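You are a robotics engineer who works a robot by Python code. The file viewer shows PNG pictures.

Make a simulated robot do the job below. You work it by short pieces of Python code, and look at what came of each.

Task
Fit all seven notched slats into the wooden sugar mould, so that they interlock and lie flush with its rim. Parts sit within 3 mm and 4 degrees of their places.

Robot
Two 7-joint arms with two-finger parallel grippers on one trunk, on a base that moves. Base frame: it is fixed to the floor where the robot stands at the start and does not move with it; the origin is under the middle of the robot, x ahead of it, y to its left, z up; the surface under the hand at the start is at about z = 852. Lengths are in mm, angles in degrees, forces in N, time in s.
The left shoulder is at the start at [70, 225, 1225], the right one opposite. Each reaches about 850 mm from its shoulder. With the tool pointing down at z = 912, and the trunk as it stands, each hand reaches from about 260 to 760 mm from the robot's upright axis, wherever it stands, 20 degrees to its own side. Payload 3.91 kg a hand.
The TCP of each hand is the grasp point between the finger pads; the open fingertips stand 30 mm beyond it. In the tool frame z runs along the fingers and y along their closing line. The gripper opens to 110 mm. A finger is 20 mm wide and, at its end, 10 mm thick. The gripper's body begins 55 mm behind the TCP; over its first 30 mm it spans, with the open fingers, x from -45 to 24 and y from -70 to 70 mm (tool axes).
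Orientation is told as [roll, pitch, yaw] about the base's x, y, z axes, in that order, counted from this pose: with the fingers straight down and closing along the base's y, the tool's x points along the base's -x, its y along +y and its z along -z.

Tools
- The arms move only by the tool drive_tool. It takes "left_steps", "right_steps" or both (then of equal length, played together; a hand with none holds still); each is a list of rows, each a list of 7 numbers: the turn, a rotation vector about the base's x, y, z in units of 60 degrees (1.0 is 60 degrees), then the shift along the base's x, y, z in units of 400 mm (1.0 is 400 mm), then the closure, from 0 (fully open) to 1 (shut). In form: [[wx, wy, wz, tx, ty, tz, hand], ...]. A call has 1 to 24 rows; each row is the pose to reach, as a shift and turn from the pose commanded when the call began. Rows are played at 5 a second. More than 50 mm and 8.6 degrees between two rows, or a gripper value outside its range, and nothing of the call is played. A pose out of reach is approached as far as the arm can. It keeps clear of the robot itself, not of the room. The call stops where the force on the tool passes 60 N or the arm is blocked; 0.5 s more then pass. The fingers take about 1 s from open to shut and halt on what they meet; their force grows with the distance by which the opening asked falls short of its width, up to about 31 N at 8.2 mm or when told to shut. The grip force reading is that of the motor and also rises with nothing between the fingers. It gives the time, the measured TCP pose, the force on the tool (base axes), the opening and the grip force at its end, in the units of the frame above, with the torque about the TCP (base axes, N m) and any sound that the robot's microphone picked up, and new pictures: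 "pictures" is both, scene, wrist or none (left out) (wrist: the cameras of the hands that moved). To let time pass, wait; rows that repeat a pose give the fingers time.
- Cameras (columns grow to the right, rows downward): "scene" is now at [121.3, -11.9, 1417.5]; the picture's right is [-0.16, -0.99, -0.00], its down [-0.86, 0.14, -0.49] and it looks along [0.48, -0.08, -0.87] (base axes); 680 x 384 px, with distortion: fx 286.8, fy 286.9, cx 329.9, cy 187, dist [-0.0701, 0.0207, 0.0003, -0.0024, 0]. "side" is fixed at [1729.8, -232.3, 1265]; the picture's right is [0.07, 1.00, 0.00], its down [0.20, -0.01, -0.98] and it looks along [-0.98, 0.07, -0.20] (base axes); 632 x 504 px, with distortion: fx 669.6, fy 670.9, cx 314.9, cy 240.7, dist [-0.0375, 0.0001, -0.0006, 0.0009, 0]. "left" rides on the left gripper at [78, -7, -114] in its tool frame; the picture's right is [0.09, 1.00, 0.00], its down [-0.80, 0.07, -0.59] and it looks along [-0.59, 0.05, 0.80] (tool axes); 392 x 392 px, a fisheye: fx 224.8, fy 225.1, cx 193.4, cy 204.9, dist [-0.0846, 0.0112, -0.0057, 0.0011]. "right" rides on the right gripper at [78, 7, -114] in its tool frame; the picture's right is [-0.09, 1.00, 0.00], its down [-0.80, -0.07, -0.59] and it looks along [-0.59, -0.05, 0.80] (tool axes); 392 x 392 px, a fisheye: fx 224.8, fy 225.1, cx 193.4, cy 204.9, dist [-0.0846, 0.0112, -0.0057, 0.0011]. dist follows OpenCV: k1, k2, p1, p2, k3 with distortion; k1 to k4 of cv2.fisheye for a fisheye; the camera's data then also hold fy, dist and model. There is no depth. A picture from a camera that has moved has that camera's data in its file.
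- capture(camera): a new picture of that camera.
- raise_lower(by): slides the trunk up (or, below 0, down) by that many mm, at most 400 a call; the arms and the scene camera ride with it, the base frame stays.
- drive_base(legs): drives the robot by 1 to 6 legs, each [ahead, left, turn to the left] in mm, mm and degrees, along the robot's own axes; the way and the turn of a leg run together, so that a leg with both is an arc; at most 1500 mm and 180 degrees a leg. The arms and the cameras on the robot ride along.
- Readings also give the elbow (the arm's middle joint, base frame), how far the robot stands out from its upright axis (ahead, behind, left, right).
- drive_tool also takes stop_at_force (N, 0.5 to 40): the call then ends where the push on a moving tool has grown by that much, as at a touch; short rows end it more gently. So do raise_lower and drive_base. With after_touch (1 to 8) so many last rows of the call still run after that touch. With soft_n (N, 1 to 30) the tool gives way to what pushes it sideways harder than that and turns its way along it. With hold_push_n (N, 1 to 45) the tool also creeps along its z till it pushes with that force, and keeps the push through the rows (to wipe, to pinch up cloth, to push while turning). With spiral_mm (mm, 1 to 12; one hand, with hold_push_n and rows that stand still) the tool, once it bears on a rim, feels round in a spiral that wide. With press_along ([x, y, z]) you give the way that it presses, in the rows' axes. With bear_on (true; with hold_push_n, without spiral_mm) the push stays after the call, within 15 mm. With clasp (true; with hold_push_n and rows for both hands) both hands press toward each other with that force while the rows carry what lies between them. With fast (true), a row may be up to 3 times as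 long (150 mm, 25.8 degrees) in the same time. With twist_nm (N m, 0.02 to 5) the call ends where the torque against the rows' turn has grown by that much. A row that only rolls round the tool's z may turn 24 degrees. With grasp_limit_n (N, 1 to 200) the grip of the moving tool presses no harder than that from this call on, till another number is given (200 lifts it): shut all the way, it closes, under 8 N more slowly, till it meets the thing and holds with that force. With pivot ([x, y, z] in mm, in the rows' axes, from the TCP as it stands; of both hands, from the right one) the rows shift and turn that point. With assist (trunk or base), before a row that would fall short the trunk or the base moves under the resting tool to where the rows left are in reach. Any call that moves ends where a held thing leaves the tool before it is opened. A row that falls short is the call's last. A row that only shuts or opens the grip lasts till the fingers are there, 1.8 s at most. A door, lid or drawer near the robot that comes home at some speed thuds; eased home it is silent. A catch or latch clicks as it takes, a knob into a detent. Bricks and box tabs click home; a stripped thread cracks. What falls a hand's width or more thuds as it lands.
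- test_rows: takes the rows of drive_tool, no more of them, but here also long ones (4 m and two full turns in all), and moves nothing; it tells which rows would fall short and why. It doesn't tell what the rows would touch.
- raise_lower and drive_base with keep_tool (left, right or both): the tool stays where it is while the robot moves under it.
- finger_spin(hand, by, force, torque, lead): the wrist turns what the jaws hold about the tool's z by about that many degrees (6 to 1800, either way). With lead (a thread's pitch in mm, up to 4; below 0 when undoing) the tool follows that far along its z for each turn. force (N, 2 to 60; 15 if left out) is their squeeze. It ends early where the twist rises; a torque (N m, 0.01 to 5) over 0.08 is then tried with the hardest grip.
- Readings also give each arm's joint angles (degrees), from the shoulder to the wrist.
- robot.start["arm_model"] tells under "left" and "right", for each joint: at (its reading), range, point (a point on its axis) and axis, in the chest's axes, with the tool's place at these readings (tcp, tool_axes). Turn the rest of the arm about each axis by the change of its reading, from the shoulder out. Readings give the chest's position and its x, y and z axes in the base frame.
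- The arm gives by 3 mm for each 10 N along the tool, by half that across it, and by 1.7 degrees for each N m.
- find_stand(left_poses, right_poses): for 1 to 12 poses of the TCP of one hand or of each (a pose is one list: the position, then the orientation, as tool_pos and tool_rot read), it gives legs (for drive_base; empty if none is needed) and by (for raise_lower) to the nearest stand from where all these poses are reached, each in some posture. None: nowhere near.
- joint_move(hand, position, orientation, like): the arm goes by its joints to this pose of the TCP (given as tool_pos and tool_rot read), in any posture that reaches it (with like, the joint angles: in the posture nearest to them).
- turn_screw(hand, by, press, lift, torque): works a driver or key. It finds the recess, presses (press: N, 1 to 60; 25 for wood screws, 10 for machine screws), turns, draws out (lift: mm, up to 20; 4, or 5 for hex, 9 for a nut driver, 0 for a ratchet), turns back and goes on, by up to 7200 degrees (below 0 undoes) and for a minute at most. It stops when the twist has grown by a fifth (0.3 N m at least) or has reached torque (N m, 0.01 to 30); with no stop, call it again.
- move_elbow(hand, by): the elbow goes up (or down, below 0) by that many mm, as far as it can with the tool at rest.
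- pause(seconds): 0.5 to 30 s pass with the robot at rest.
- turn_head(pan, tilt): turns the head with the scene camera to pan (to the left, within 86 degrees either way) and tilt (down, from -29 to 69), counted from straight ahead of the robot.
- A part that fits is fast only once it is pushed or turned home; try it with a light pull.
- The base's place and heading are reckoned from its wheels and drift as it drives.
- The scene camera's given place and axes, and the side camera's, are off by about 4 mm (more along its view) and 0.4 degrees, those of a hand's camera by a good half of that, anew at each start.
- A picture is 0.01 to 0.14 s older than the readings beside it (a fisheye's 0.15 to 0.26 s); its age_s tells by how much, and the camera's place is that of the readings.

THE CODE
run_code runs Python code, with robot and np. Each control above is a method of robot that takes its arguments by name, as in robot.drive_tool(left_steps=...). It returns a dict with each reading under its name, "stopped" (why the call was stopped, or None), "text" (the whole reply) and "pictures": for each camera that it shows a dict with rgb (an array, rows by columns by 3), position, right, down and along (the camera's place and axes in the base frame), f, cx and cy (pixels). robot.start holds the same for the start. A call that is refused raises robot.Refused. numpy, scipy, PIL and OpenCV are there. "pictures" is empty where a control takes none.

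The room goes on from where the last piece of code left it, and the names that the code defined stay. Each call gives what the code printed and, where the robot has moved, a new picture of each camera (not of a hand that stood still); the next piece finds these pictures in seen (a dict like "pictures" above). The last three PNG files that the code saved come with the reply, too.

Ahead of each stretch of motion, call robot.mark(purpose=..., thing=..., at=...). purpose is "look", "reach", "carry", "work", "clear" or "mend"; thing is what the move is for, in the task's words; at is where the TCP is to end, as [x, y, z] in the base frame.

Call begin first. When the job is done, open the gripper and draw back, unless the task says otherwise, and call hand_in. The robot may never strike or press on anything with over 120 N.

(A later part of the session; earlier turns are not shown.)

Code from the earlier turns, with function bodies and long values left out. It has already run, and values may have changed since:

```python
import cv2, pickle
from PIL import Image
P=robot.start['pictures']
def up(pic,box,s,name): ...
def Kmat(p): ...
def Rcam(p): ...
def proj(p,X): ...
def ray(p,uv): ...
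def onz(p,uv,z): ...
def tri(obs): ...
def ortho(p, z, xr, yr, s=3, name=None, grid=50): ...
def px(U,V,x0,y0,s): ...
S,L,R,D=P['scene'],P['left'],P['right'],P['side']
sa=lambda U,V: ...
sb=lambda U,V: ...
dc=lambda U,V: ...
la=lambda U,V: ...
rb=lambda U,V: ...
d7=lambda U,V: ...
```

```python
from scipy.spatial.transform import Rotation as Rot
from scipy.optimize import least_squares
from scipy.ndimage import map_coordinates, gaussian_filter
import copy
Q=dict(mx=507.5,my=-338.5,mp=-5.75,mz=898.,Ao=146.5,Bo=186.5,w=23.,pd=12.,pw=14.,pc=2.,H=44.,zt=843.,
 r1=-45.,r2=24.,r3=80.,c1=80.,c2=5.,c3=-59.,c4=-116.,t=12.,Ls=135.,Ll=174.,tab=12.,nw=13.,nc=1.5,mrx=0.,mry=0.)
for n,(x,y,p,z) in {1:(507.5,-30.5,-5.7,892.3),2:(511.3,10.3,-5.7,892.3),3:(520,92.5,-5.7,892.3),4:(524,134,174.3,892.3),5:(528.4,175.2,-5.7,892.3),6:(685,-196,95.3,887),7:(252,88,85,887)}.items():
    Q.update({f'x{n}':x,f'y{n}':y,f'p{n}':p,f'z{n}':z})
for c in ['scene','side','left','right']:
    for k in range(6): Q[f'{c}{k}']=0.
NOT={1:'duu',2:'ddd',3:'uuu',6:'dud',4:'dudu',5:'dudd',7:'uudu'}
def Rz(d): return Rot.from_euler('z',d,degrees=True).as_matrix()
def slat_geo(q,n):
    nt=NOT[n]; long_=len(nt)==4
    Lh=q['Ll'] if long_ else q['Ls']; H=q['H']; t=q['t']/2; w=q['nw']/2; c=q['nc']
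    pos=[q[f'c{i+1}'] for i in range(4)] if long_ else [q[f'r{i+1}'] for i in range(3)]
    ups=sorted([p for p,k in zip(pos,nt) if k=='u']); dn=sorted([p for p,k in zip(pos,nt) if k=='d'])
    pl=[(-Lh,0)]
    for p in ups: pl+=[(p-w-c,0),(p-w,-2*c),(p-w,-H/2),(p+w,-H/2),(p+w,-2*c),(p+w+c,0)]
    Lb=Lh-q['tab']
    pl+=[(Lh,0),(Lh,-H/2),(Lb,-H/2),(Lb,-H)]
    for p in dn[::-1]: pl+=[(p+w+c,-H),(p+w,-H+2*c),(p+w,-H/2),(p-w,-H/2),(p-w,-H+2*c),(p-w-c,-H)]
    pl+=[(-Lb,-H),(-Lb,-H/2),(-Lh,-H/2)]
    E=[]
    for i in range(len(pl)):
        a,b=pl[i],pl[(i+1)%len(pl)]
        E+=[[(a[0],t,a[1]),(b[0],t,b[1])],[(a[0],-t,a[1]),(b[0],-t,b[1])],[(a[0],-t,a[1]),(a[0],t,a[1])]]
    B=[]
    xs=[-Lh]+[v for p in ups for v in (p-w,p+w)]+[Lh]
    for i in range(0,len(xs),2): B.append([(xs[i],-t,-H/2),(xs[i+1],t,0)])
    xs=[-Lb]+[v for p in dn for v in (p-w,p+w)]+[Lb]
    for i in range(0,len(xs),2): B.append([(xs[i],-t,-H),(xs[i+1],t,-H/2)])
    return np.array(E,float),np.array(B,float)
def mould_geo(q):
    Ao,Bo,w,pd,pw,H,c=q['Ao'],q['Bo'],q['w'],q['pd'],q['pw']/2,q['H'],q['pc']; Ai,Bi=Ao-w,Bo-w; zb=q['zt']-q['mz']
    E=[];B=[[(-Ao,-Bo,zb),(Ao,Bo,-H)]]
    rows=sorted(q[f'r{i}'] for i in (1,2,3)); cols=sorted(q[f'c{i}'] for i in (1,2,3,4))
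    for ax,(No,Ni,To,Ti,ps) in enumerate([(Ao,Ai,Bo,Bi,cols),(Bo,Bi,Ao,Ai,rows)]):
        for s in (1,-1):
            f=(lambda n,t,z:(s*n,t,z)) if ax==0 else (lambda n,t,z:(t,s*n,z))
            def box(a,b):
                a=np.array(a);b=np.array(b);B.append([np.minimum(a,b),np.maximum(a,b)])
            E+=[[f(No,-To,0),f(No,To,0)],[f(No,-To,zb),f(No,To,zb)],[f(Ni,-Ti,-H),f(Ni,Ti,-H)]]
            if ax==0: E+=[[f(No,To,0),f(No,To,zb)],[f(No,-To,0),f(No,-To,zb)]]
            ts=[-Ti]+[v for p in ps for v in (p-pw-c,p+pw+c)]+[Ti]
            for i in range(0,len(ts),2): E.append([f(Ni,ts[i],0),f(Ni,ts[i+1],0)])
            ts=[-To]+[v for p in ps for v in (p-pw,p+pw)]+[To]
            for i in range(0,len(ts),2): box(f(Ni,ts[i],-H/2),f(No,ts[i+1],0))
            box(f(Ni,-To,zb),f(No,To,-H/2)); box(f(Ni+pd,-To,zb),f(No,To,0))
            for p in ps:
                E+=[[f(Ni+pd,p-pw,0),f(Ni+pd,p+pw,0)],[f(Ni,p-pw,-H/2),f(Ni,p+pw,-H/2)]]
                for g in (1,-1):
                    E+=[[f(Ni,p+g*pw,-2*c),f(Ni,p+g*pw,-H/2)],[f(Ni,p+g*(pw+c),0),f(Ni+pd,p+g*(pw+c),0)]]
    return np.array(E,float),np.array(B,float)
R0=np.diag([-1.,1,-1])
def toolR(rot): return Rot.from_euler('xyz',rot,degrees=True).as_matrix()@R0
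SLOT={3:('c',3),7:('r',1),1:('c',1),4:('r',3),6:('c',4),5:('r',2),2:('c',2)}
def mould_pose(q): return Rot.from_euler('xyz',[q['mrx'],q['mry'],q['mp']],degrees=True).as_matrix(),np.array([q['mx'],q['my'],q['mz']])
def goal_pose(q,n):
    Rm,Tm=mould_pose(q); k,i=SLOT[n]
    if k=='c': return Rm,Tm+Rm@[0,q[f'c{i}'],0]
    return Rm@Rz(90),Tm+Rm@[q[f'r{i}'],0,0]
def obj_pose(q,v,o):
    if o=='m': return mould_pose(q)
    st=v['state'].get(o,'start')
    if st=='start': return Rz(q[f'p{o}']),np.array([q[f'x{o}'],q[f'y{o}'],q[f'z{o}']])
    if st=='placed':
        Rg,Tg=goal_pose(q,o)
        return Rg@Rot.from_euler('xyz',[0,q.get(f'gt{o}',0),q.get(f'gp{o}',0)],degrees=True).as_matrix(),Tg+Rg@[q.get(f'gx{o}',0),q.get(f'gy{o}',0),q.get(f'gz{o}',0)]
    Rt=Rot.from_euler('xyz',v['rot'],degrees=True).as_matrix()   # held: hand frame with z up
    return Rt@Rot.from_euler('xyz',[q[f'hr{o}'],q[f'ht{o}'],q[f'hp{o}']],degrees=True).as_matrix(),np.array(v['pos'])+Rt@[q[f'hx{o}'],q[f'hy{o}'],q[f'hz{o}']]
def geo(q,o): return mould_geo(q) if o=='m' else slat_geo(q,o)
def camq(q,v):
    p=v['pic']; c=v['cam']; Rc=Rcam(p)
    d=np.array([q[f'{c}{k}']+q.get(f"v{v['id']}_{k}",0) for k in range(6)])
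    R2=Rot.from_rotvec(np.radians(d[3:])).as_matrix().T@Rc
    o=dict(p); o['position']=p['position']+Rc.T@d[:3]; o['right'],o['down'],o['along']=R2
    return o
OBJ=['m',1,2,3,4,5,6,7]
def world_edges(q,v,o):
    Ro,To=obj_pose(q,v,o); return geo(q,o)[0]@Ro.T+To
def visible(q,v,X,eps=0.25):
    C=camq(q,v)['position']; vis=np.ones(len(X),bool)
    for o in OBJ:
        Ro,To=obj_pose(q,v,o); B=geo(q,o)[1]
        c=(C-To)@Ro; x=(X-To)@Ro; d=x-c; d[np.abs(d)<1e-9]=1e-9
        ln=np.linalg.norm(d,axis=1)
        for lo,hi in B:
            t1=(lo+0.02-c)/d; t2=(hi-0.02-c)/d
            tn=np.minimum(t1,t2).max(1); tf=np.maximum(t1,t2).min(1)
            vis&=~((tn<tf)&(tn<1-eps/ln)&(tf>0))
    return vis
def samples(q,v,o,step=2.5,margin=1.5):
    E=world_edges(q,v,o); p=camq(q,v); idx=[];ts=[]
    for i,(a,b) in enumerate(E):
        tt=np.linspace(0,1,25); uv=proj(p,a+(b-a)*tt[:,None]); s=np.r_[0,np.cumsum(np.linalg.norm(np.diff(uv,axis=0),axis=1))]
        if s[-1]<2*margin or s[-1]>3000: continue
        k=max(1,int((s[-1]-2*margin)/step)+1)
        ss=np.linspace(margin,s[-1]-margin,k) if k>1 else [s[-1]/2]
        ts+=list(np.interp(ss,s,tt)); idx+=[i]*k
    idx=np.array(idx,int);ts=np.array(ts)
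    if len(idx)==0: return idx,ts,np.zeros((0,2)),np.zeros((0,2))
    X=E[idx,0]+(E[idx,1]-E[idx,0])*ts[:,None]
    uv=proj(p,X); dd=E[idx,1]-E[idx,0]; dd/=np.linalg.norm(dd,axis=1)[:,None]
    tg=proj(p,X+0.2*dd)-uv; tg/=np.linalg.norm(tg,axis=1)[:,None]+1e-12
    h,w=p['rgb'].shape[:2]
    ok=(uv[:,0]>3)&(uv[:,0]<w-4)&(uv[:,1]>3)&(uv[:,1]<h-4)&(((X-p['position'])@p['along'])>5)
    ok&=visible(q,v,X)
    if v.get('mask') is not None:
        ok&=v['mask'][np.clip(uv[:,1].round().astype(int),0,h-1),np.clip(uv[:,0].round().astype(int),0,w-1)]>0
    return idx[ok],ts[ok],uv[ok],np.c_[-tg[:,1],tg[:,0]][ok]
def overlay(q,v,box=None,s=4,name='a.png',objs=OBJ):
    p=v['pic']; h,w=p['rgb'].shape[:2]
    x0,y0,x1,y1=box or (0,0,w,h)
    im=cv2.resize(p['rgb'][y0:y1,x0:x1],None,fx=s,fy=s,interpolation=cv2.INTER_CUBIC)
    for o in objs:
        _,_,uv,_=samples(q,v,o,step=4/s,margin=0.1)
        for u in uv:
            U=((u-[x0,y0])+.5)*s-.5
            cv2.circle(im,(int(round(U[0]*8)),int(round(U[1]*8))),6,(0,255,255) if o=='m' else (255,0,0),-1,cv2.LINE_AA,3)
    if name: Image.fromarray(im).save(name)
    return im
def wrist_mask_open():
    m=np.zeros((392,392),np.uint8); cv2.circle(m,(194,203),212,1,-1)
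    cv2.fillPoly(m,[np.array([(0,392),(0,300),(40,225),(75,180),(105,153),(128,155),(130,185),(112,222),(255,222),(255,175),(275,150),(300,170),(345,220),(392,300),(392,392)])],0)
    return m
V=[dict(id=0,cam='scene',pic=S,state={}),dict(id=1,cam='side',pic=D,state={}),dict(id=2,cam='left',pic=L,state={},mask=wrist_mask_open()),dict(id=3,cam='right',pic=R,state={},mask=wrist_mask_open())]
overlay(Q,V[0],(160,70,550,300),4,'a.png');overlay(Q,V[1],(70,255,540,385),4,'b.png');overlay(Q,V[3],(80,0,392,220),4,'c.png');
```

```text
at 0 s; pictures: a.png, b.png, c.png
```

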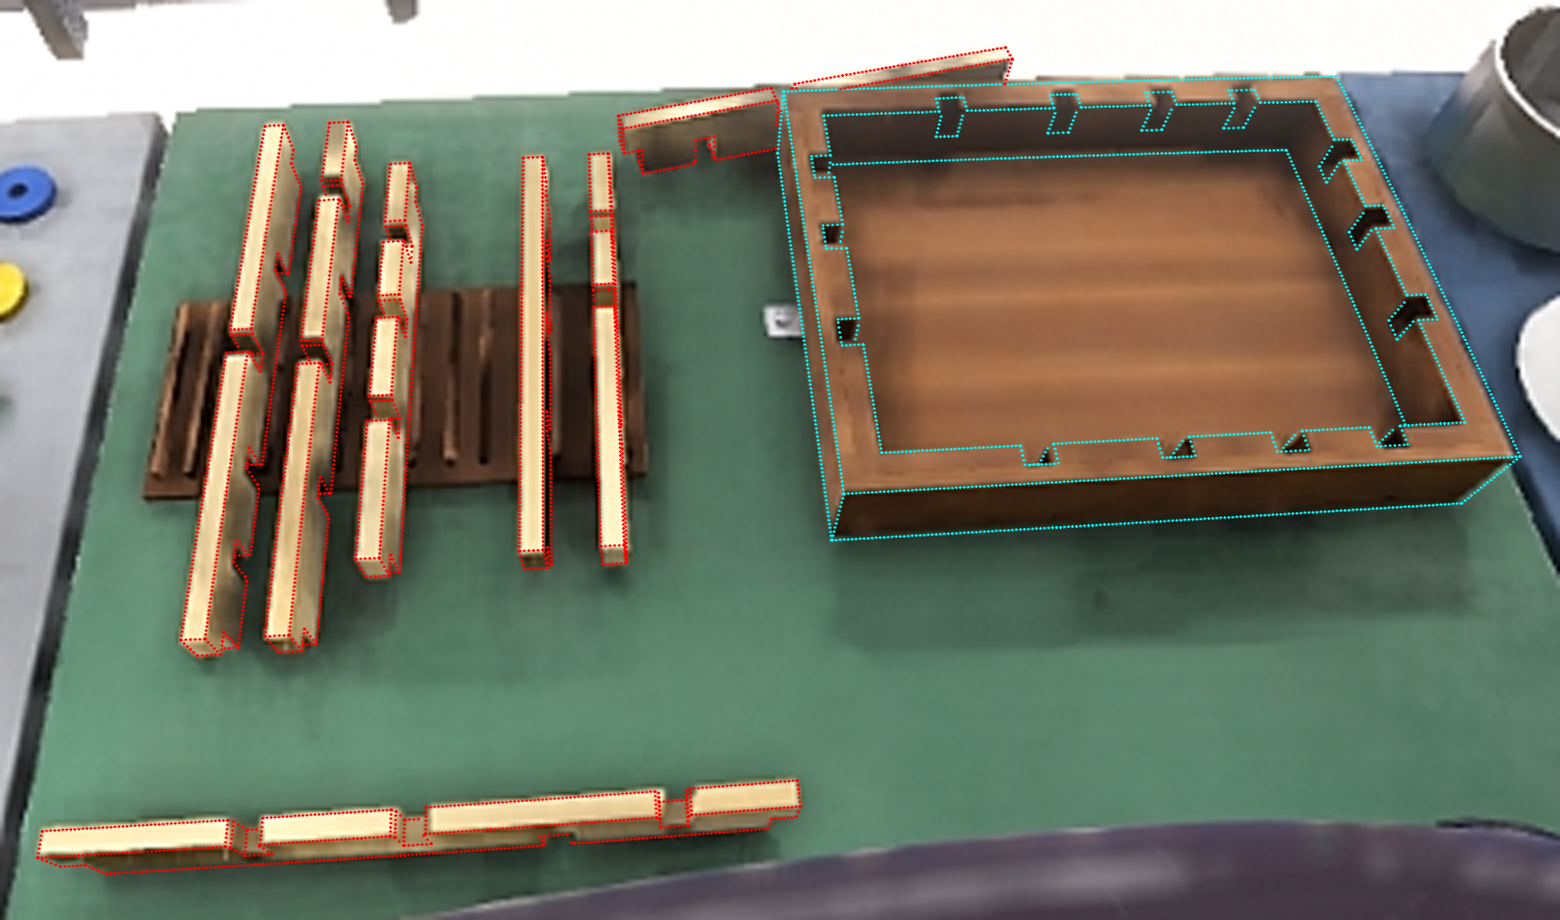

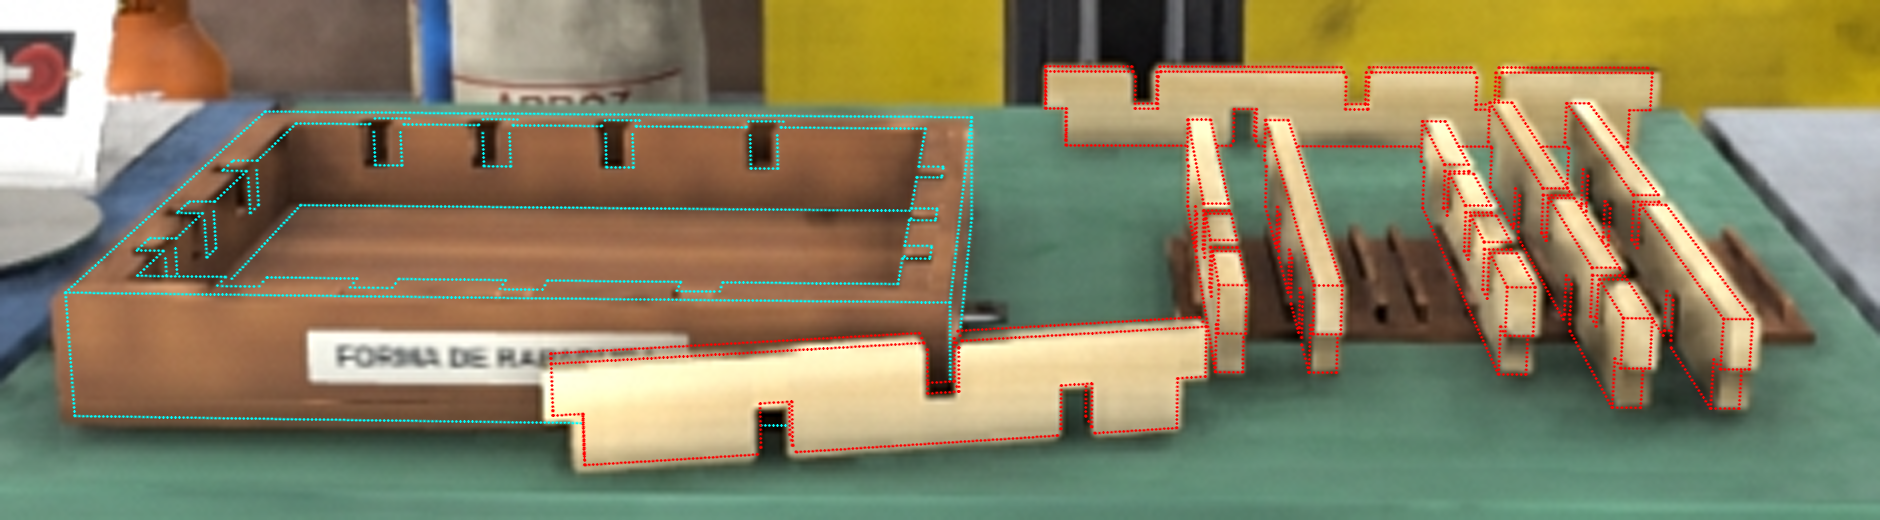

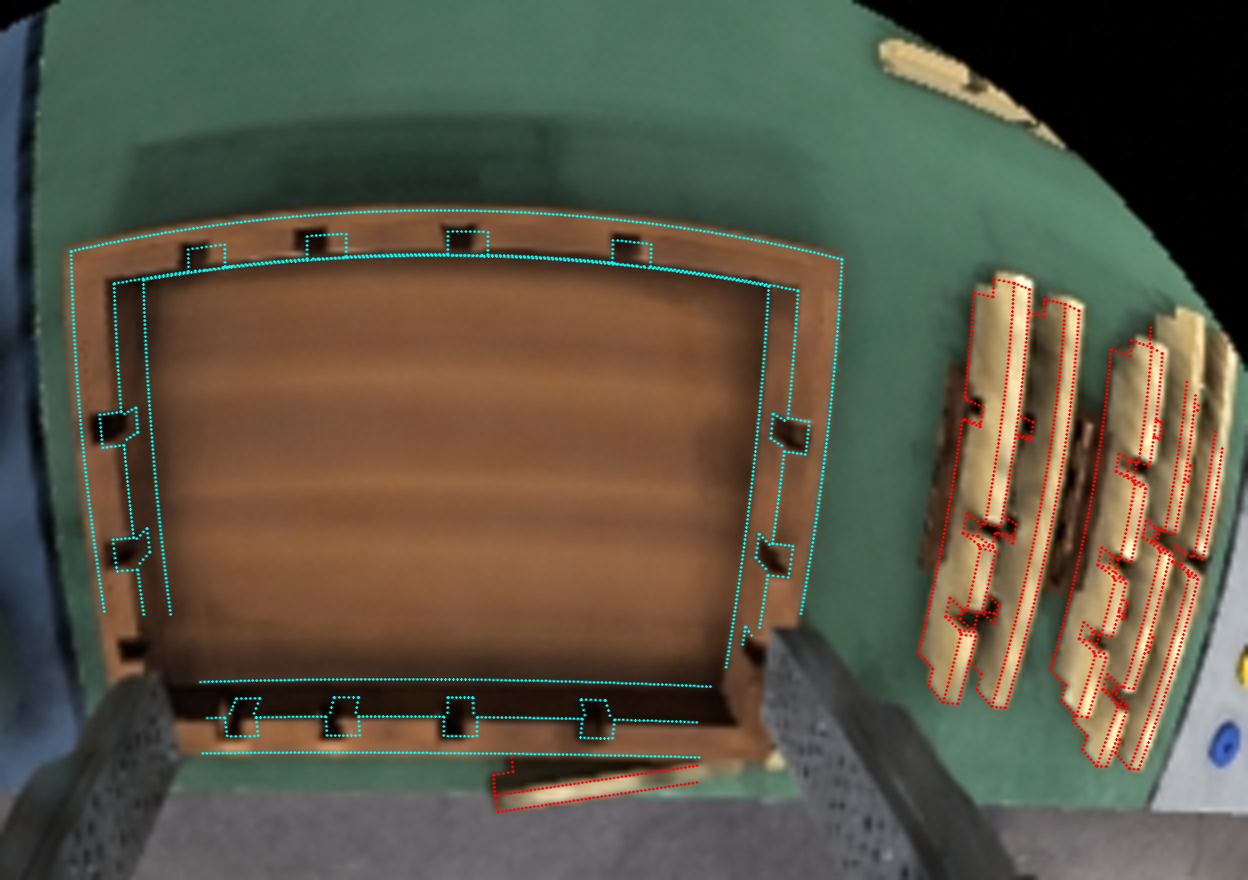

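```python
def measure(q,v,rng=2.5,objs=None,thr=10,minsep=1.8):
    if 'img' not in v: v['img']=gaussian_filter(v['pic']['rgb'].astype(float),(0.5,0.5,0))
    img=v['img']; out={}
    for o in (objs or v.get('objs') or OBJ):
        idx,ts,uv,nn=samples(q,v,o)
        if len(idx)==0: continue
        ds=np.arange(-rng-.5,rng+.51,0.25); tg=np.c_[nn[:,1],-nn[:,0]]
        prof=0
        for off in (-0.8,0,0.8):
            pts=uv[:,None,:]+nn[:,None,:]*ds[None,:,None]+off*tg[:,None,:]
            prof=prof+np.stack([map_coordinates(img[...,c],[pts[...,1],pts[...,0]],order=3,mode='nearest') for c in range(3)],-1)/3
        g=np.linalg.norm(prof[:,4:]-prof[:,:-4],axis=2); dg=ds[2:-2]
        lm=np.zeros_like(g,bool); lm[:,1:-1]=(g[:,1:-1]>=g[:,:-2])&(g[:,1:-1]>=g[:,2:])
        sc=g*lm*np.exp(-0.5*(dg/(rng*0.9))**2); k=sc.argmax(1); ii=np.arange(len(k))
        ok=lm[ii,k]&(g[ii,k]>thr)&(g[ii,k]>0.6*g.max(1))
        k=np.clip(k,1,g.shape[1]-2); a,b,c=g[ii,k-1],g[ii,k],g[ii,k+1]
        d=dg[k]+0.25*0.5*(a-c)/np.minimum(a-2*b+c,-1e-6)
        w=np.clip(b/35,0.3,1)
        if ok.any(): out[o]=(idx[ok],ts[ok],(uv+nn*d[:,None])[ok],nn[ok],w[ok])
    v['meas']=out
def vres(q,v):
    p=camq(q,v); r=[]
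    for o,(idx,ts,m,nn,w) in v['meas'].items():
        E=world_edges(q,v,o); X=E[idx,0]+(E[idx,1]-E[idx,0])*ts[:,None]
        r.append(((proj(p,X)-m)*nn).sum(1)*w)
    return np.concatenate(r) if r else np.zeros(0)
PRI={}
for c,(a,b) in dict(scene=(3,.3),side=(3,.3),left=(1.7,.17),right=(1.7,.17)).items():
    for k in range(6): PRI[f'{c}{k}']=(0,(a*(2 if k==2 else 1)) if k<3 else b)
PRI.update(pc=(2,.7),nc=(1.5,.5),mrx=(0,.1),mry=(0,.1))
def solve(q,views,free,rngs=(3,2,1.5,1.2),sig=0.8,show=True):
    for rng in rngs:
        for v in views: measure(q,v,rng)
        r0=[vres(q,v) for v in views]; J=[]
        for k in free:
            q2=dict(q); q2[k]=q.get(k,0)+1e-3
            col=[]
            for v,r in zip(views,r0):
                skip=(k[0]=='v' and '_' in k and not k.startswith(f"v{v['id']}_")) or (k[:-1] in('scene','side','left','right') and k[:-1]!=v['cam'])
                col.append(np.zeros_like(r) if skip else (vres(q2,v)-r)/1e-3)
            J.append(np.concatenate(col))
        J=np.array(J).T; r=np.concatenate(r0); wv=np.concatenate([np.full(len(x),v.get('w',1.)) for v,x in zip(views,r0)])
        pw=np.array([1/PRI[k][1] if k in PRI else 1/20 for k in free]); pr=np.array([q.get(k,0)-PRI[k][0] if k in PRI else 0 for k in free])
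        dx=np.zeros(len(free))
        for it in range(8):
            e=r+J@dx; W=wv/np.sqrt(1+(e/(0.3*rng if it>1 else rng))**2)/sig
            A=(J*W[:,None]).T@(J*W[:,None])+np.diag(pw**2)
            dx=-np.linalg.solve(A,(J*W[:,None]).T@(r*W)+pw**2*pr)
        for k,d in zip(free,dx): q[k]=q.get(k,0)+d
    sd=np.sqrt(np.diag(np.linalg.inv(A)))
    if show:
        print(' '.join(f'{k}={q[k]:.2f}({s:.2f})' for k,s in zip(free,sd)))
        print([(v['id'],v['cam'],len(x),round(float(np.median(np.abs(vres(q,v)))),2)) for v,x in zip(views,r0) if len(x)])
DIM='Ao Bo w pd pw pc H zt r1 r2 r3 c1 c2 c3 c4 t Ls Ll tab nw nc'.split(); MP='mx my mp mz'.split()
SP=[f'{k}{n}' for n in range(1,8) for k in 'xypz']; CP=[f'{c}{k}' for c in ['scene','side','left','right'] for k in range(6)]
import time; t0=time.time()
Q['my']-=1.5;Q['mx']-=1
solve(Q,V,MP+SP+CP+['Ao','Bo'],rngs=(3.5,3,2),show=False)
solve(Q,V,MP+DIM+SP+CP,rngs=(2,1.5,1.2,1.2))
print(time.time()-t0)
overlay(Q,V[0],(160,70,550,300),4,'a.png');overlay(Q,V[1],(70,255,540,385),4,'b.png');overlay(Q,V[3],(80,0,392,220),4,'c.png');
```

```text
mx=511.00(1.54) my=-343.14(1.37) mp=-5.73(0.09) mz=895.81(1.90) Ao=148.52(0.52) Bo=188.13(0.65) w=22.12(0.16) pd=12.93(0.36) pw=12.62(0.56) pc=1.47(0.35) H=43.48(0.22) zt=840.79(2.00) r1=-45.50(0.35) r2=24.07(0.34) r3=80.95(0.46) c1=80.23(0.46) c2=3.34(0.34) c3=-63.21(0.49) c4=-120.33(0.55) t=12.47(0.09) Ls=136.64(0.52) Ll=175.93(0.67) tab=10.97(0.38) nw=13.14(0.32) nc=1.04(0.19) x1=506.85(1.56) y1=-32.91(1.16) p1=-5.80(0.11) z1=890.41(1.91) x2=511.00(1.60) y2=8.79(1.20) p2=-5.78(0.11) z2=890.44(1.92) x3=519.50(1.58) y3=92.18(1.33) p3=-5.71(0.11) z3=890.28(1.93) x4=523.46(1.61) y4=133.89(1.41) p4=174.25(0.10) z4=890.07(1.93) x5=527.68(1.61) y5=175.42(1.50) p5=-5.72(0.10) z5=890.20(1.94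) x6=687.50(1.70) y6=-199.61(1.20) p6=95.95(0.18) z6=884.14(1.90) x7=251.08(1.70) y7=87.65(1.42) p7=84.99(0.11) z7=884.72(1.98) scene0=-1.37(1.38) scene1=-3.09(1.52) scene2=-4.66(2.19) scene3=-0.37(0.08) scene4=0.29(0.07) scene5=-0.22(0.08) side0=-1.11(2.07) side1=1.62(1.92) side2=2.99(4.39) side3=-0.02(0.05) side4=-0.04(0.08) side5=0.11(0.04) left0=0.74(1.30) left1=-0.63(1.23) left2=-4.38(1.87) left3=-0.05(0.11) left4=-0.02(0.09) left5=0.12(0.09) right0=-0.56(1.32) right1=0.10(1.22) right2=4.05(1.89) right3=-0.24(0.10) right4=-0.09(0.08) right5=-0.23(0.08)
[(0, 'scene', 1564, 0.12), (1, 'side', 1289, 0.13), (2, 'left', 1107, 0.14), (3, 'right', 1083, 0.12)]
21.9155113697052
at 0 s; pictures: a.png, b.png, c.png
```

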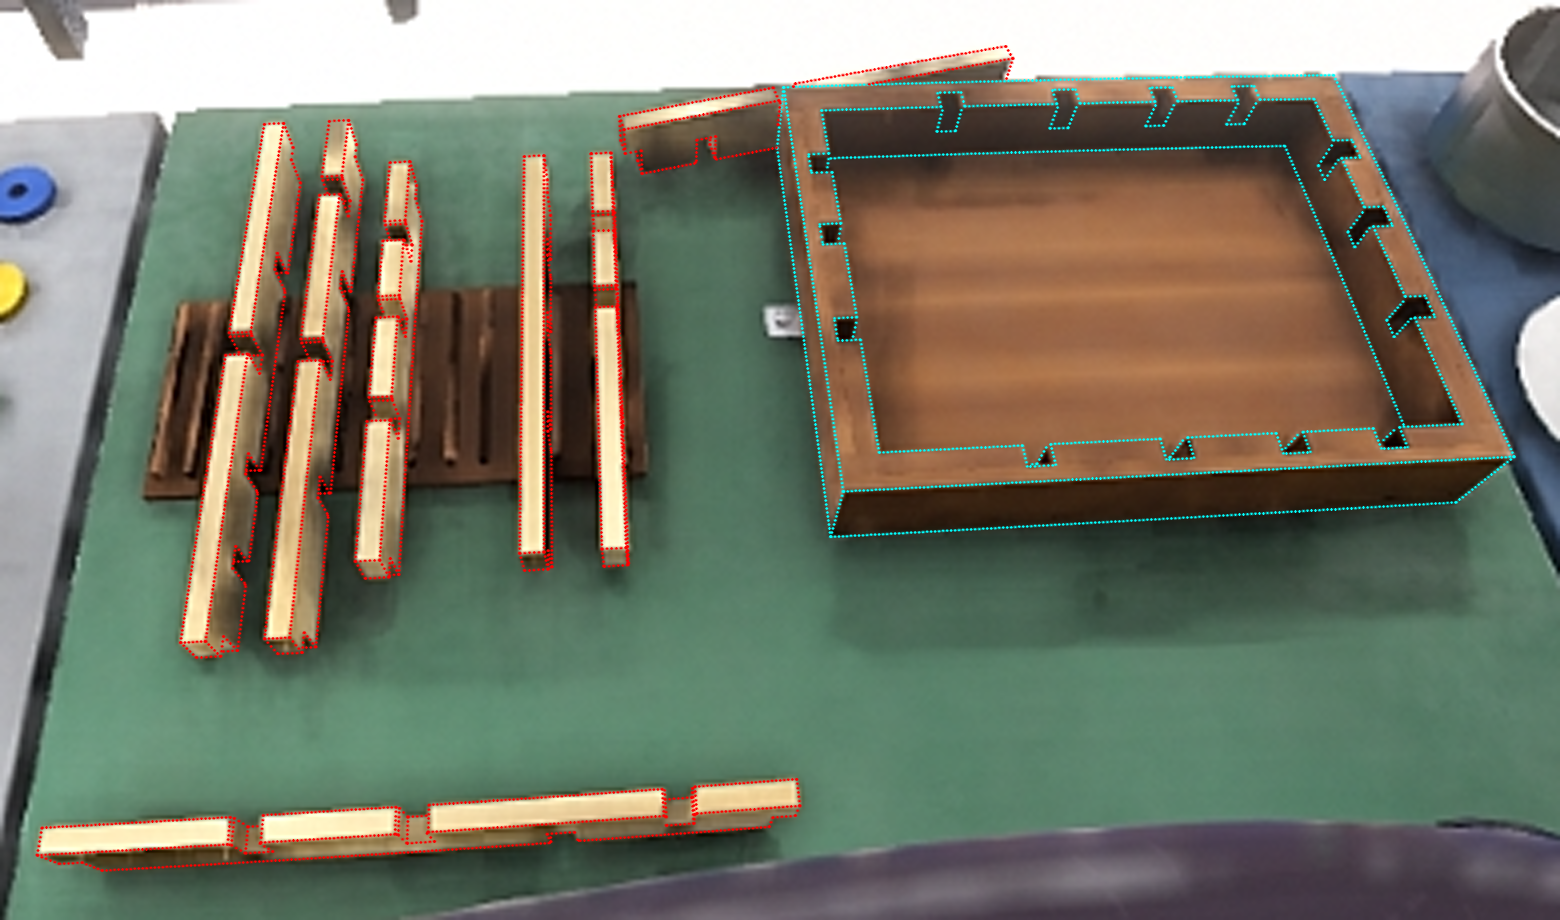

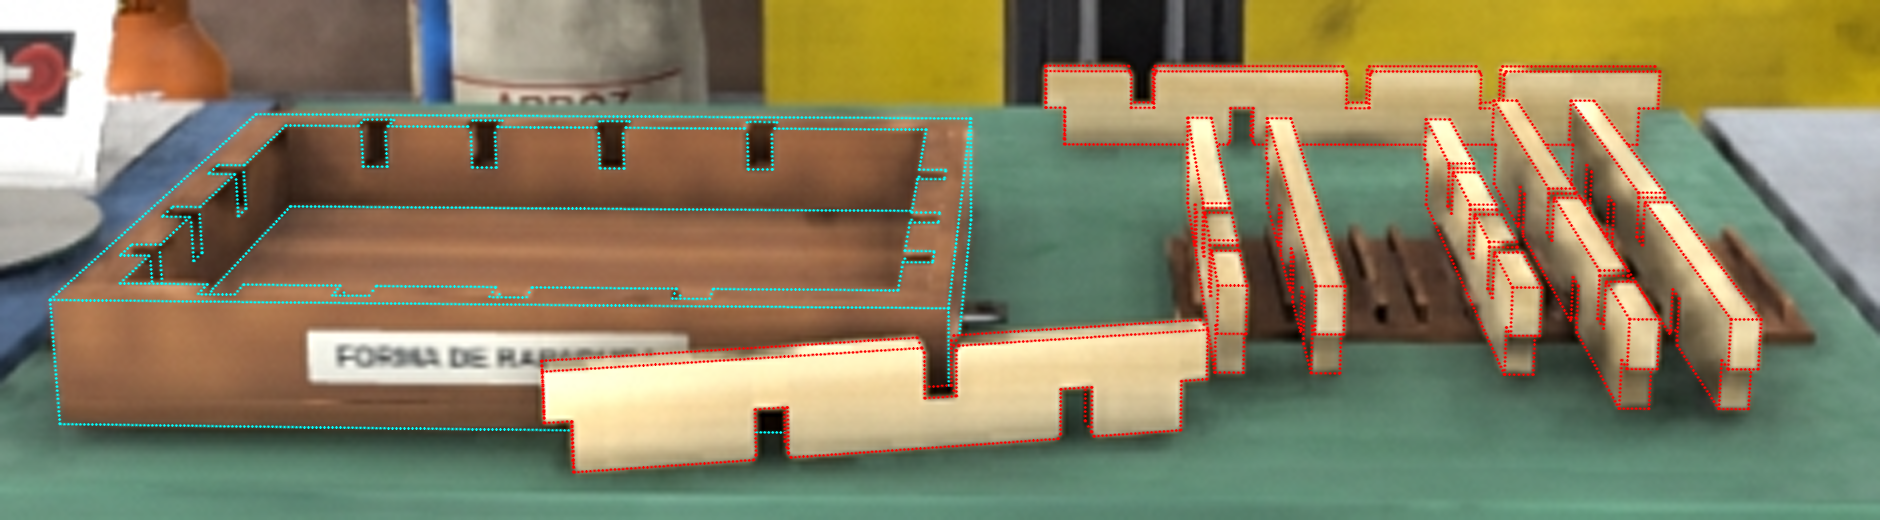

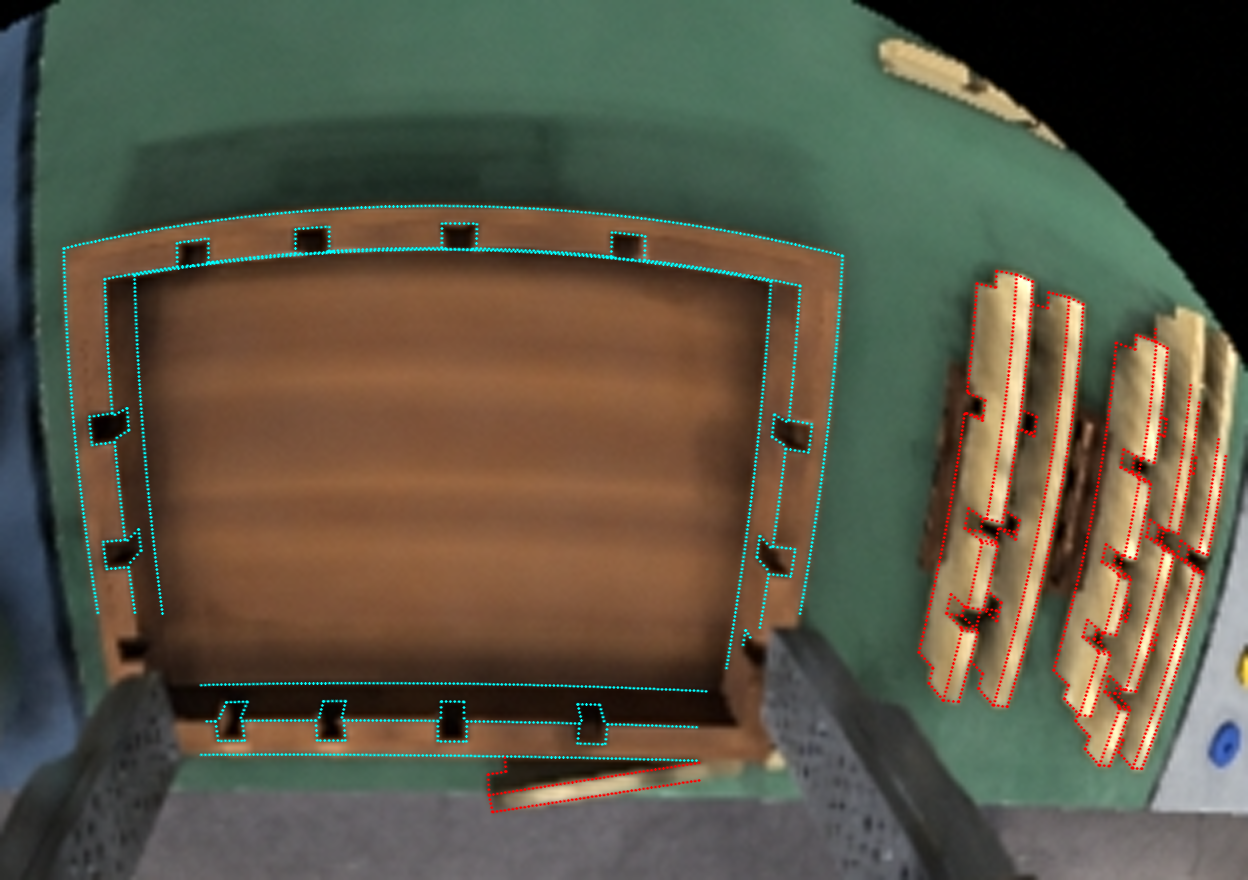

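```python
AM=robot.start['arm_model']
def fk(hand,ang,rd):
    m=AM[hand]; Rr=np.eye(3); T=np.zeros(3); pts=[]
    for i in range(7):
        a=np.array(m['axis'][i]); a=a/np.linalg.norm(a); p=np.array(m['point'][i])
        pts.append(Rr@p+T)
        Ri=Rot.from_rotvec(a*np.radians(ang[i]-m['at'][i])).as_matrix()
        T=T+Rr@(p-Ri@p); Rr=Rr@Ri
    C=np.array(rd['chest axes']).T; c=np.array(rd['chest position'])
    return C@(Rr@m['tcp']+T)+c, C@Rr@np.array(m['tool_axes']).T, np.array(pts)@C.T+c
def ik(hand,pos,yaw,seed,rd,wm=0.02):
    rg=np.array(AM[hand]['range']); Rt=toolR([0,0,yaw])
    def f(a):
        p,Rr,_=fk(hand,a,rd); return np.r_[p-pos,300*Rot.from_matrix(Rr@Rt.T).as_rotvec(),wm*(a-seed)]
    s=least_squares(f,np.clip(seed,rg[:,0]+.1,rg[:,1]-.1),bounds=(rg[:,0],rg[:,1]))
    return s.x,np.linalg.norm(s.fun[:6])
rd=robot.start
GR={3:-8,7:-17,1:-8,4:-17,6:55,5:-17,2:-8}
FLIP={3:0,7:0,1:0,4:180,6:0,5:0,2:0}
def yaw_of(Rm): return np.degrees(np.arctan2(Rm[1,0],Rm[0,0]))
def pick_pose(n):
    Ro,To=obj_pose(Q,{'state':{}},n); return To+Ro@[GR[n],0,3], Q[f'p{n}']-FLIP[n]
def place_pose(n):
    Ro,To=goal_pose(Q,n); return To+Ro@[GR[n],0,3], yaw_of(Ro)-FLIP[n]
p0=np.array(rd['right_tool_pos']); a=np.array(rd['right_joint angles'])
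for n in [3,7,1,4,6,5,2]:
    for nm,(p,y) in (('pick',pick_pose(n)),('place',place_pose(n))):
        a,e=ik('right',p,y,a,rd)
        t=robot.test_rows(right_steps=[[0,0,y/60,*((p-p0)/400),0.7]])
        print(n,nm,p,round(y,1),a,round(e,1),fk('right',a,rd)[2][3],'|',t['text'][:400].replace('\n',' '))
```

```text
3 pick [511.5  93.  893.3] -5.7 [-66.  147.   57.1 112.2 -44.8   9.  172. ] 197.7 [ 313.  -373.7 1321.5] | right hand would fall short: row 1 (row 1: joint 2, 5 at its end (1 is at the shoulder); short by 299.0 mm and 3.0 degrees; the last pose is in reach with the trunk moved by 100.0 mm; with assist the robot looks for a place from which the rows are in reach)
3 place [ 496.7 -405.2  898.8] -5.7 [-58.6 130.2  27.2  88.7 -52.6  20.4 130.4] 0.0 [ 250.8 -447.7 1314.5] | every row is in reach
7 pick [249.6  70.7 887.7] 85.0 [-66.  147.   60.  140.6 -48.2  -0.2 107.5] 155.2 [ 312.9 -373.3 1322.4] | right hand would fall short: row 1 (row 1: joint 1, 2 at its end (1 is at the shoulder); short by 221.0 mm and 33.0 degrees; another posture of the arm reaches the last pose; with assist the robot looks for a place from which the rows are in reach)
7 place [ 464.  -355.5  898.8] 84.3 [-55.5 129.   27.9 100.9 -53.2  14.5  48.7] 0.0 [ 241.8 -451.8 1321.7] | every row is in reach
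1 pick [498.9 -32.1 893.4] -5.8 [-66.  147.   53.3 110.1 -50.2   9.4 171.3] 107.1 [ 313.  -374.4 1320.3] | right hand would fall short: row 1 (row 1: joint 1, 2 at its end (1 is at the shoulder); short by 165.0 mm and 2.0 degrees; another posture of the arm reaches the last pose; with assist the robot looks for a place from which the rows are in reach)
1 place [ 511.  -262.5  898.8] -5.7 [-65.2 143.1  39.5  94.  -53.9  17.3 149.5] 0.0 [ 301.5 -394.4 1315. ] | every row is in reach
4 pick [540.4 132.2 893.1] -5.7 [-66.  147.   57.9 111.  -42.6   9.  172. ] 234.5 [ 312.9 -373.6 1321.7] | right hand would fall short: row 1 (row 1: joint 2, 5 at its end (1 is at the shoulder); short by 355.0 mm and 4.0 degrees; no clear posture reaches the last pose from here; it does with the base 71.0 mm ahead and 71.0 to the left and the trunk moved by 150.0; it does with the tool turned by [30.0, -3.0, 0.0] degrees about the base axes; with assist the robot looks for a place from which the rows 
4 place [ 589.8 -368.1  898.8] -95.7 [-66.  142.9  38.5  50.4 -82.1  45.  172. ] 174.9 [ 302.2 -395.4 1311.4] | right hand would fall short: row 1 (row 1: joint 5, 7 at its end (1 is at the shoulder); short by 141.0 mm and 41.0 degrees; another posture of the arm reaches the last pose; with assist the robot looks for a place from which the rows are in reach)
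6 pick [ 681.8 -144.9  887.1] 95.9 [-66.  147.   44.3  86.3 -44.1  18.1  50.4] 140.0 [ 313.  -376.1 1317.7] | right hand would fall short: row 1 (row 1: joint 1, 2, 5 at its end (1 is at the shoulder); short by 221.0 mm and 50.0 degrees; another posture of the arm reaches the last pose; with assist the robot looks for a place from which the rows are in reach)
6 place [ 553.7 -468.3  898.8] -5.7 [-66.  139.7  20.3  66.7 -44.2  36.  126. ] 0.0 [ 291.2 -413.  1303.2] | every row is in reach
5 pick [510.8 177.1 893.2] -5.7 [-66.  147.   58.9 113.9 -40.9   8.3 172. ] 260.5 [ 312.9 -373.5 1322.1] | right hand would fall short: row 1 (row 1: joint 2, 5 at its end (1 is at the shoulder); short by 389.0 mm and 4.0 degrees; no clear posture reaches the last pose from here; it does with the base 71.0 mm ahead and 71.0 to the left; it does with the tool turned by [19.0, -23.0, 0.0] degrees about the base axes; with assist the robot looks for a place from which the rows are in reach)
5 place [ 533.3 -362.5  898.8] 84.3 [-58.  147.   16.1  86.1 -36.2  29.6  55.7] 0.0 [ 296.4 -383.2 1344.2] | every row is in reach
2 pick [503.    9.6 893.4] -5.8 [-66.  147.   54.8 111.  -48.6   9.2 172. ] 136.2 [ 313.  -374.1 1320.8] | right hand would fall short: row 1 (row 1: joint 1, 2, 5 at its end (1 is at the shoulder); short by 207.0 mm and 2.0 degrees; the last pose is in reach with the trunk moved by 100.0 mm; with assist the robot looks for a place from which the rows are in reach)
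2 place [ 503.4 -339.   898.8] -5.7 [-61.7 135.1  33.4  92.6 -53.5  18.1 139.4] 0.0 [ 272.1 -428.4 1315.1] | every row is in reach
at 0 s; pictures: scene, side
```

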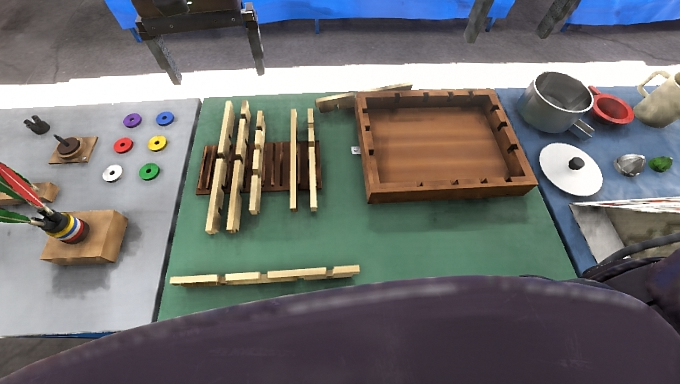

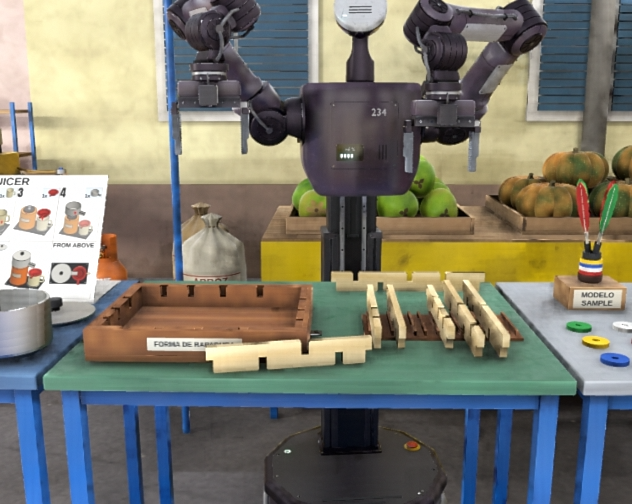

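```python
def rodr(a,t):
    K=np.array([[0,-a[2],a[1]],[a[2],0,-a[0]],[-a[1],a[0],0]]); return np.eye(3)+np.sin(t)*K+(1-np.cos(t))*K@K
AX={h:np.array(AM[h]['axis'])/np.linalg.norm(AM[h]['axis'],axis=1)[:,None] for h in AM}; PT={h:np.array(AM[h]['point']) for h in AM}
RG=np.array(AM['right']['range'])
def fkc(h,ang):
    Rr=np.eye(3);T=np.zeros(3);pts=[];axs=[]
    for i in range(7):
        pts.append(Rr@PT[h][i]+T); axs.append(Rr@AX[h][i])
        Ri=rodr(AX[h][i],np.radians(ang[i]-AM[h]['at'][i])); T=T+Rr@(PT[h][i]-Ri@PT[h][i]); Rr=Rr@Ri
    return Rr@AM[h]['tcp']+T,Rr@np.array(AM[h]['tool_axes']).T,np.array(pts),np.array(axs)
def ikm(h,pc,Rc,seed,it=60):
    a=np.array(seed,float)
    for i in range(it):
        p,Rr,pts,axs=fkc(h,a)
        J=np.r_[np.cross(axs,p-pts).T,300*axs.T]*np.pi/180
        e=np.r_[pc-p,300*cv2.Rodrigues(Rc@Rr.T)[0].ravel()]
        Jp=J.T@np.linalg.inv(J@J.T+0.02*np.eye(6))
        lo=np.exp(np.clip(-(a-RG[:,0])/6,-50,30)); hi=np.exp(np.clip(-(RG[:,1]-a)/6,-50,30)); g=(lo-hi)/(lo+hi).sum()
        d=Jp@e+((np.eye(7)-np.linalg.pinv(J)@J)@g*8 if i<it-5 else 0)
        a+=d*min(1,20/(np.abs(d).max()+1e-9))
    return a,np.linalg.norm(e),min((a-RG[:,0]).min(),(RG[:,1]-a).min())
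FLIP={3:-180,7:0,1:-180,4:0,6:-180,5:-180,2:-180}
POS=[(f'{n}{nm}',*f(n)) for n in [3,7,1,4,6,5,2] for nm,f in (('k',pick_pose),('p',place_pose))]
print([(n,round(y)) for n,p,y in POS])
def evalstand(th,dx,dy,dz,seed):
    out=[]
    for n,p,y in POS:
        pc=Rz(-th)@(p-[dx,dy,0])-[5.2,-2.6,1225.2+dz]
        s=np.array(seed,float); s[6]=150-y
        a,e,m=ikm('right',pc,toolR([0,0,y-th]),s,40); out.append((m if e<1 else -99,a))
    return out
A_=[-50,130,27,93,-55,20,0]; B_=[110,30,-120,93,-55,20,0]
for fam,seed in (('A',A_),('B',B_)):
  for th,dx,dy in ((0,0,0),(20,0,0),(35,0,0),(50,0,0),(35,0,80),(50,-40,80)):
    for dz in (-120,0,100):
        print(fam,th,dx,dy,dz,[int(m) for m,a in evalstand(th,dx,dy,dz,seed)])
```

```text
[('3k', 174), ('3p', 174), ('7k', 85), ('7p', 84), ('1k', 174), ('1p', 174), ('4k', 174), ('4p', 84), ('6k', 276), ('6p', 174), ('5k', 174), ('5p', 264), ('2k', 174), ('2p', 174)]
A 0 0 0 -120 [-45, 15, -35, 16, -19, 6, -60, 1, -38, 8, -66, 9, -27, 12]
A 0 0 0 0 [-46, 10, -37, 12, -22, 2, -62, -3, -39, 1, -69, 4, -28, 7]
A 0 0 0 100 [-52, -4, -39, -2, -27, -9, -68, -15, -99, -14, -74, -8, -33, -5]
A 20 0 0 -120 [-12, 21, -17, 20, 6, 21, -21, 21, 0, 23, -28, 22, 0, 21]
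A 20 0 0 0 [-15, 33, -22, 30, 0, 29, -23, 22, -4, 34, -29, 31, -4, 32]
A 20 0 0 100 [-22, 30, -28, 36, -9, 7, -29, 0, -18, 5, -35, 10, -13, 15]
A 35 0 0 -120 [6, 13, -4, -20, 19, 18, 0, 21, 19, 19, -5, 16, 16, 14]
A 35 0 0 0 [1, 23, -12, -7, 17, 26, -4, 33, 11, 31, -9, 27, 11, 26]
A 35 0 0 100 [-9, 36, -20, 34, 0, 36, -13, 44, -7, 44, -16, 37, -2, 38]
A 50 0 0 -120 [20, -20, -14, -20, -22, -20, 17, -20, 23, -21, 12, -20, -15, -20]
A 50 0 0 0 [18, -8, -4, -8, 0, -8, 12, -6, 34, -7, 7, -7, 19, -8]
A 50 0 0 100 [0, 2, -17, 1, 22, 3, -2, 5, 12, 4, -5, -4, 9, 2]
A 35 0 80 -120 [16, 14, -18, 8, 15, 15, 11, 22, 21, 24, 6, 14, 18, 13]
A 35 0 80 0 [11, 24, -6, 19, 21, 27, 5, 34, 18, 36, 0, 25, 23, 24]
A 35 0 80 100 [-3, 38, -17, 34, 8, 39, -6, 47, -5, 50, -9, 37, 3, 37]
A 50 -40 80 -120 [22, -21, -27, -20, -20, -20, 21, 20, 23, 25, 19, -21, -22, -20]
A 50 -40 80 0 [28, -7, -11, -8, -3, -7, 23, 32, 33, 25, 16, -14, -1, -7]
A 50 -40 80 100 [8, 4, -11, 2, 11, 4, 2, 47, 3, -30, 0, -11, 17, 3]
B 0 0 0 -120 [9, 6, 18, 6, 22, 13, -4, 9, -8, 6, -10, 9, 23, 9]
B 0 0 0 0 [8, 15, 14, 15, 23, 19, -6, 17, -10, 16, -13, 17, 23, 17]
B 0 0 0 100 [4, 24, 14, 24, 24, 24, -14, 23, -99, 23, -21, 25, 22, 24]
B 20 0 0 -120 [20, -21, 8, -20, 16, -6, 19, -3, 10, -14, 21, -15, 18, -18]
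B 20 0 0 0 [22, 4, 16, 4, 20, 9, 21, 11, 18, 6, 21, 6, 21, 4]
B 20 0 0 100 [24, 26, 23, 26, 24, 24, 23, 24, 25, 25, 21, 22, 24, 24]
B 35 0 0 -120 [15, 9, -2, 11, 4, -15, 16, -19, 2, -10, 18, -7, 9, 0]
B 35 0 0 0 [19, 25, 6, 22, 14, 12, 20, 7, 15, 17, 21, 16, 16, 22]
B 35 0 0 100 [24, 37, 20, 34, 24, 31, 24, 30, 26, 36, 24, 20, 24, 36]
B 50 0 0 -120 [3, 0, -14, -6, -19, 4, 7, 12, -17, 9, 11, 4, -15, 0]
B 50 0 0 0 [13, 5, -3, 0, 5, 14, 16, 23, 6, 19, 18, 13, 6, 8]
B 50 0 0 100 [24, 16, 12, 15, 27, 27, 24, 26, 26, 19, 24, 20, 25, 21]
B 35 0 80 -120 [9, 7, -18, 10, -11, -2, 12, -18, -1, -15, 15, -4, 0, 7]
B 35 0 80 0 [16, 26, -5, 20, 7, 21, 18, 8, 13, 12, 20, 4, 11, 26]
B 35 0 80 100 [24, 30, 10, 31, 24, 36, 24, 33, 20, -6, 24, 10, 24, 37]
B 50 -40 80 -120 [-11, 8, -27, 1, -12, 7, -1, -6, -17, -5, 4, -6, -18, 7]
B 50 -40 80 0 [8, 16, -11, 7, 14, 16, 12, 22, 5, 23, 14, -1, 7, 15]
B 50 -40 80 100 [24, 19, 5, 16, 32, 27, 24, 11, 16, -30, 24, 16, 28, 22]
at 0 s; pictures: none, as the robot has not moved
```

```python
print('sign corner',tri([(S,(570,204)),(D,(108,175))]))
th,dz=28,100
res=evalstand(th,0,0,dz,B_)
pl=np.array(rd['left_tool_pos'])
for (n,p,y),(m,a) in zip(POS,res):
    el=Rz(th)@(fkc('right',a)[2][3]+[5.2,-2.6,1225.2+dz])
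    pr=Rz(-th)@p-[0,0,dz]; pm=pr*[1,-1,1]; ym=-(y-th)
    ym2=(ym+360)%360
    t=robot.test_rows(left_steps=[[0,0,-60/60,*((pm-pl)/400),0.7],[0,0,ym/60,*((pm-pl)/400),0.7]])
    print(n,a,el,'|',t['text'][:200].replace('\n',' '))
print(robot.find_stand(right_poses=[[*p,0,0,(y+180)%360-180] for n,p,y in POS if n not in('2k','2p')]))
```

```text
sign corner (array([ 263.8, -512. , 1054.6]), [array([ 58.2, -27. ]), array([29.6, 28.3])])
3k [  87.3   27.8 -119.6   84.1  -59.2    0.8    0.8] [ 467.7 -148.9 1304.1] | every row is in reach
3p [ 59.1 101.2 -99.2  92.7 -50.5   4.  -63.8] [ 277.5 -446.6 1343.2] | left hand would fall short: row 1, 2 (row 1: joint 3, 5 at its end (1 is at the shoulder); short by 301.0 mm and 27.0 degrees; another posture of the arm reaches the last pose; with assist the robot l
7k [  83.2   15.2 -123.5  119.7  -61.3  -22.4  133.7] [ 454.4  -85.7 1281.1] | every row is in reach
7p [  59.4  103.4 -100.1  104.7  -49.8   -2.7   33.4] [ 267.7 -449.9 1348.5] | left hand would fall short: row 1, 2 (row 1: joint 3, 5 at its end (1 is at the shoulder); short by 240.0 mm and 23.0 degrees; another posture of the arm reaches the last pose; with assist the robot l
1k [  85.9   51.9 -118.2  101.2  -59.6   -8.1   -8.5] [ 448.8 -273.1 1303.3] | every row is in reach
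1p [  73.1   89.2 -105.7  102.5  -58.3   -6.8  -44.9] [ 327.7 -421.7 1314.2] | every row is in reach
4k [  86.4   19.3 -119.9   70.7  -59.5    6.8   -2.1] [ 461.3 -104.7 1298.9] | every row is in reach
4p [  76.2   84.8 -108.7   75.   -58.4    6.8   26. ] [ 346.  -409.  1309.1] | every row is in reach
6k [  83.3   48.  -119.5   57.4  -57.9   13.9 -143.3] [ 454.1 -254.2 1292. ] | every row is in reach
6p [  63.4   92.4 -101.6   69.4  -54.1   13.6  -75. ] [ 313.4 -430.3 1319.4] | left hand would fall short: row 1, 2 (row 1: joint 3, 5 at its end (1 is at the shoulder); short by 361.0 mm and 30.0 degrees; another posture of the arm reaches the last pose; with assist the robot l
5k [  86.2   11.7 -120.2   68.   -59.8    7.8    3.1] [ 450.3  -66.6 1297.1] | every row is in reach
5p [  75.7   94.2 -109.5   89.6  -56.5    1.3 -150.7] [ 305.3 -434.6 1320.5] | every row is in reach
2k [  86.8   43.8 -118.9   96.6  -59.4   -5.5   -4.4] [ 461.1 -232.2 1304.4] | every row is in reach
2p [ 63.8  97.  -99.8  98.6 -54.3  -1.9 -55.6] [ 294.5 -439.9 1330.5] | every row is in reach
{'stopped': None, 'text': 'legs: [[0.0, 0.0, 30.0]]\nby: 0.0', 'legs': [[0.0, 0.0, 30.0]], 'by': 0.0, 'pictures': {}}
at 0 s; pictures: scene, side
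```

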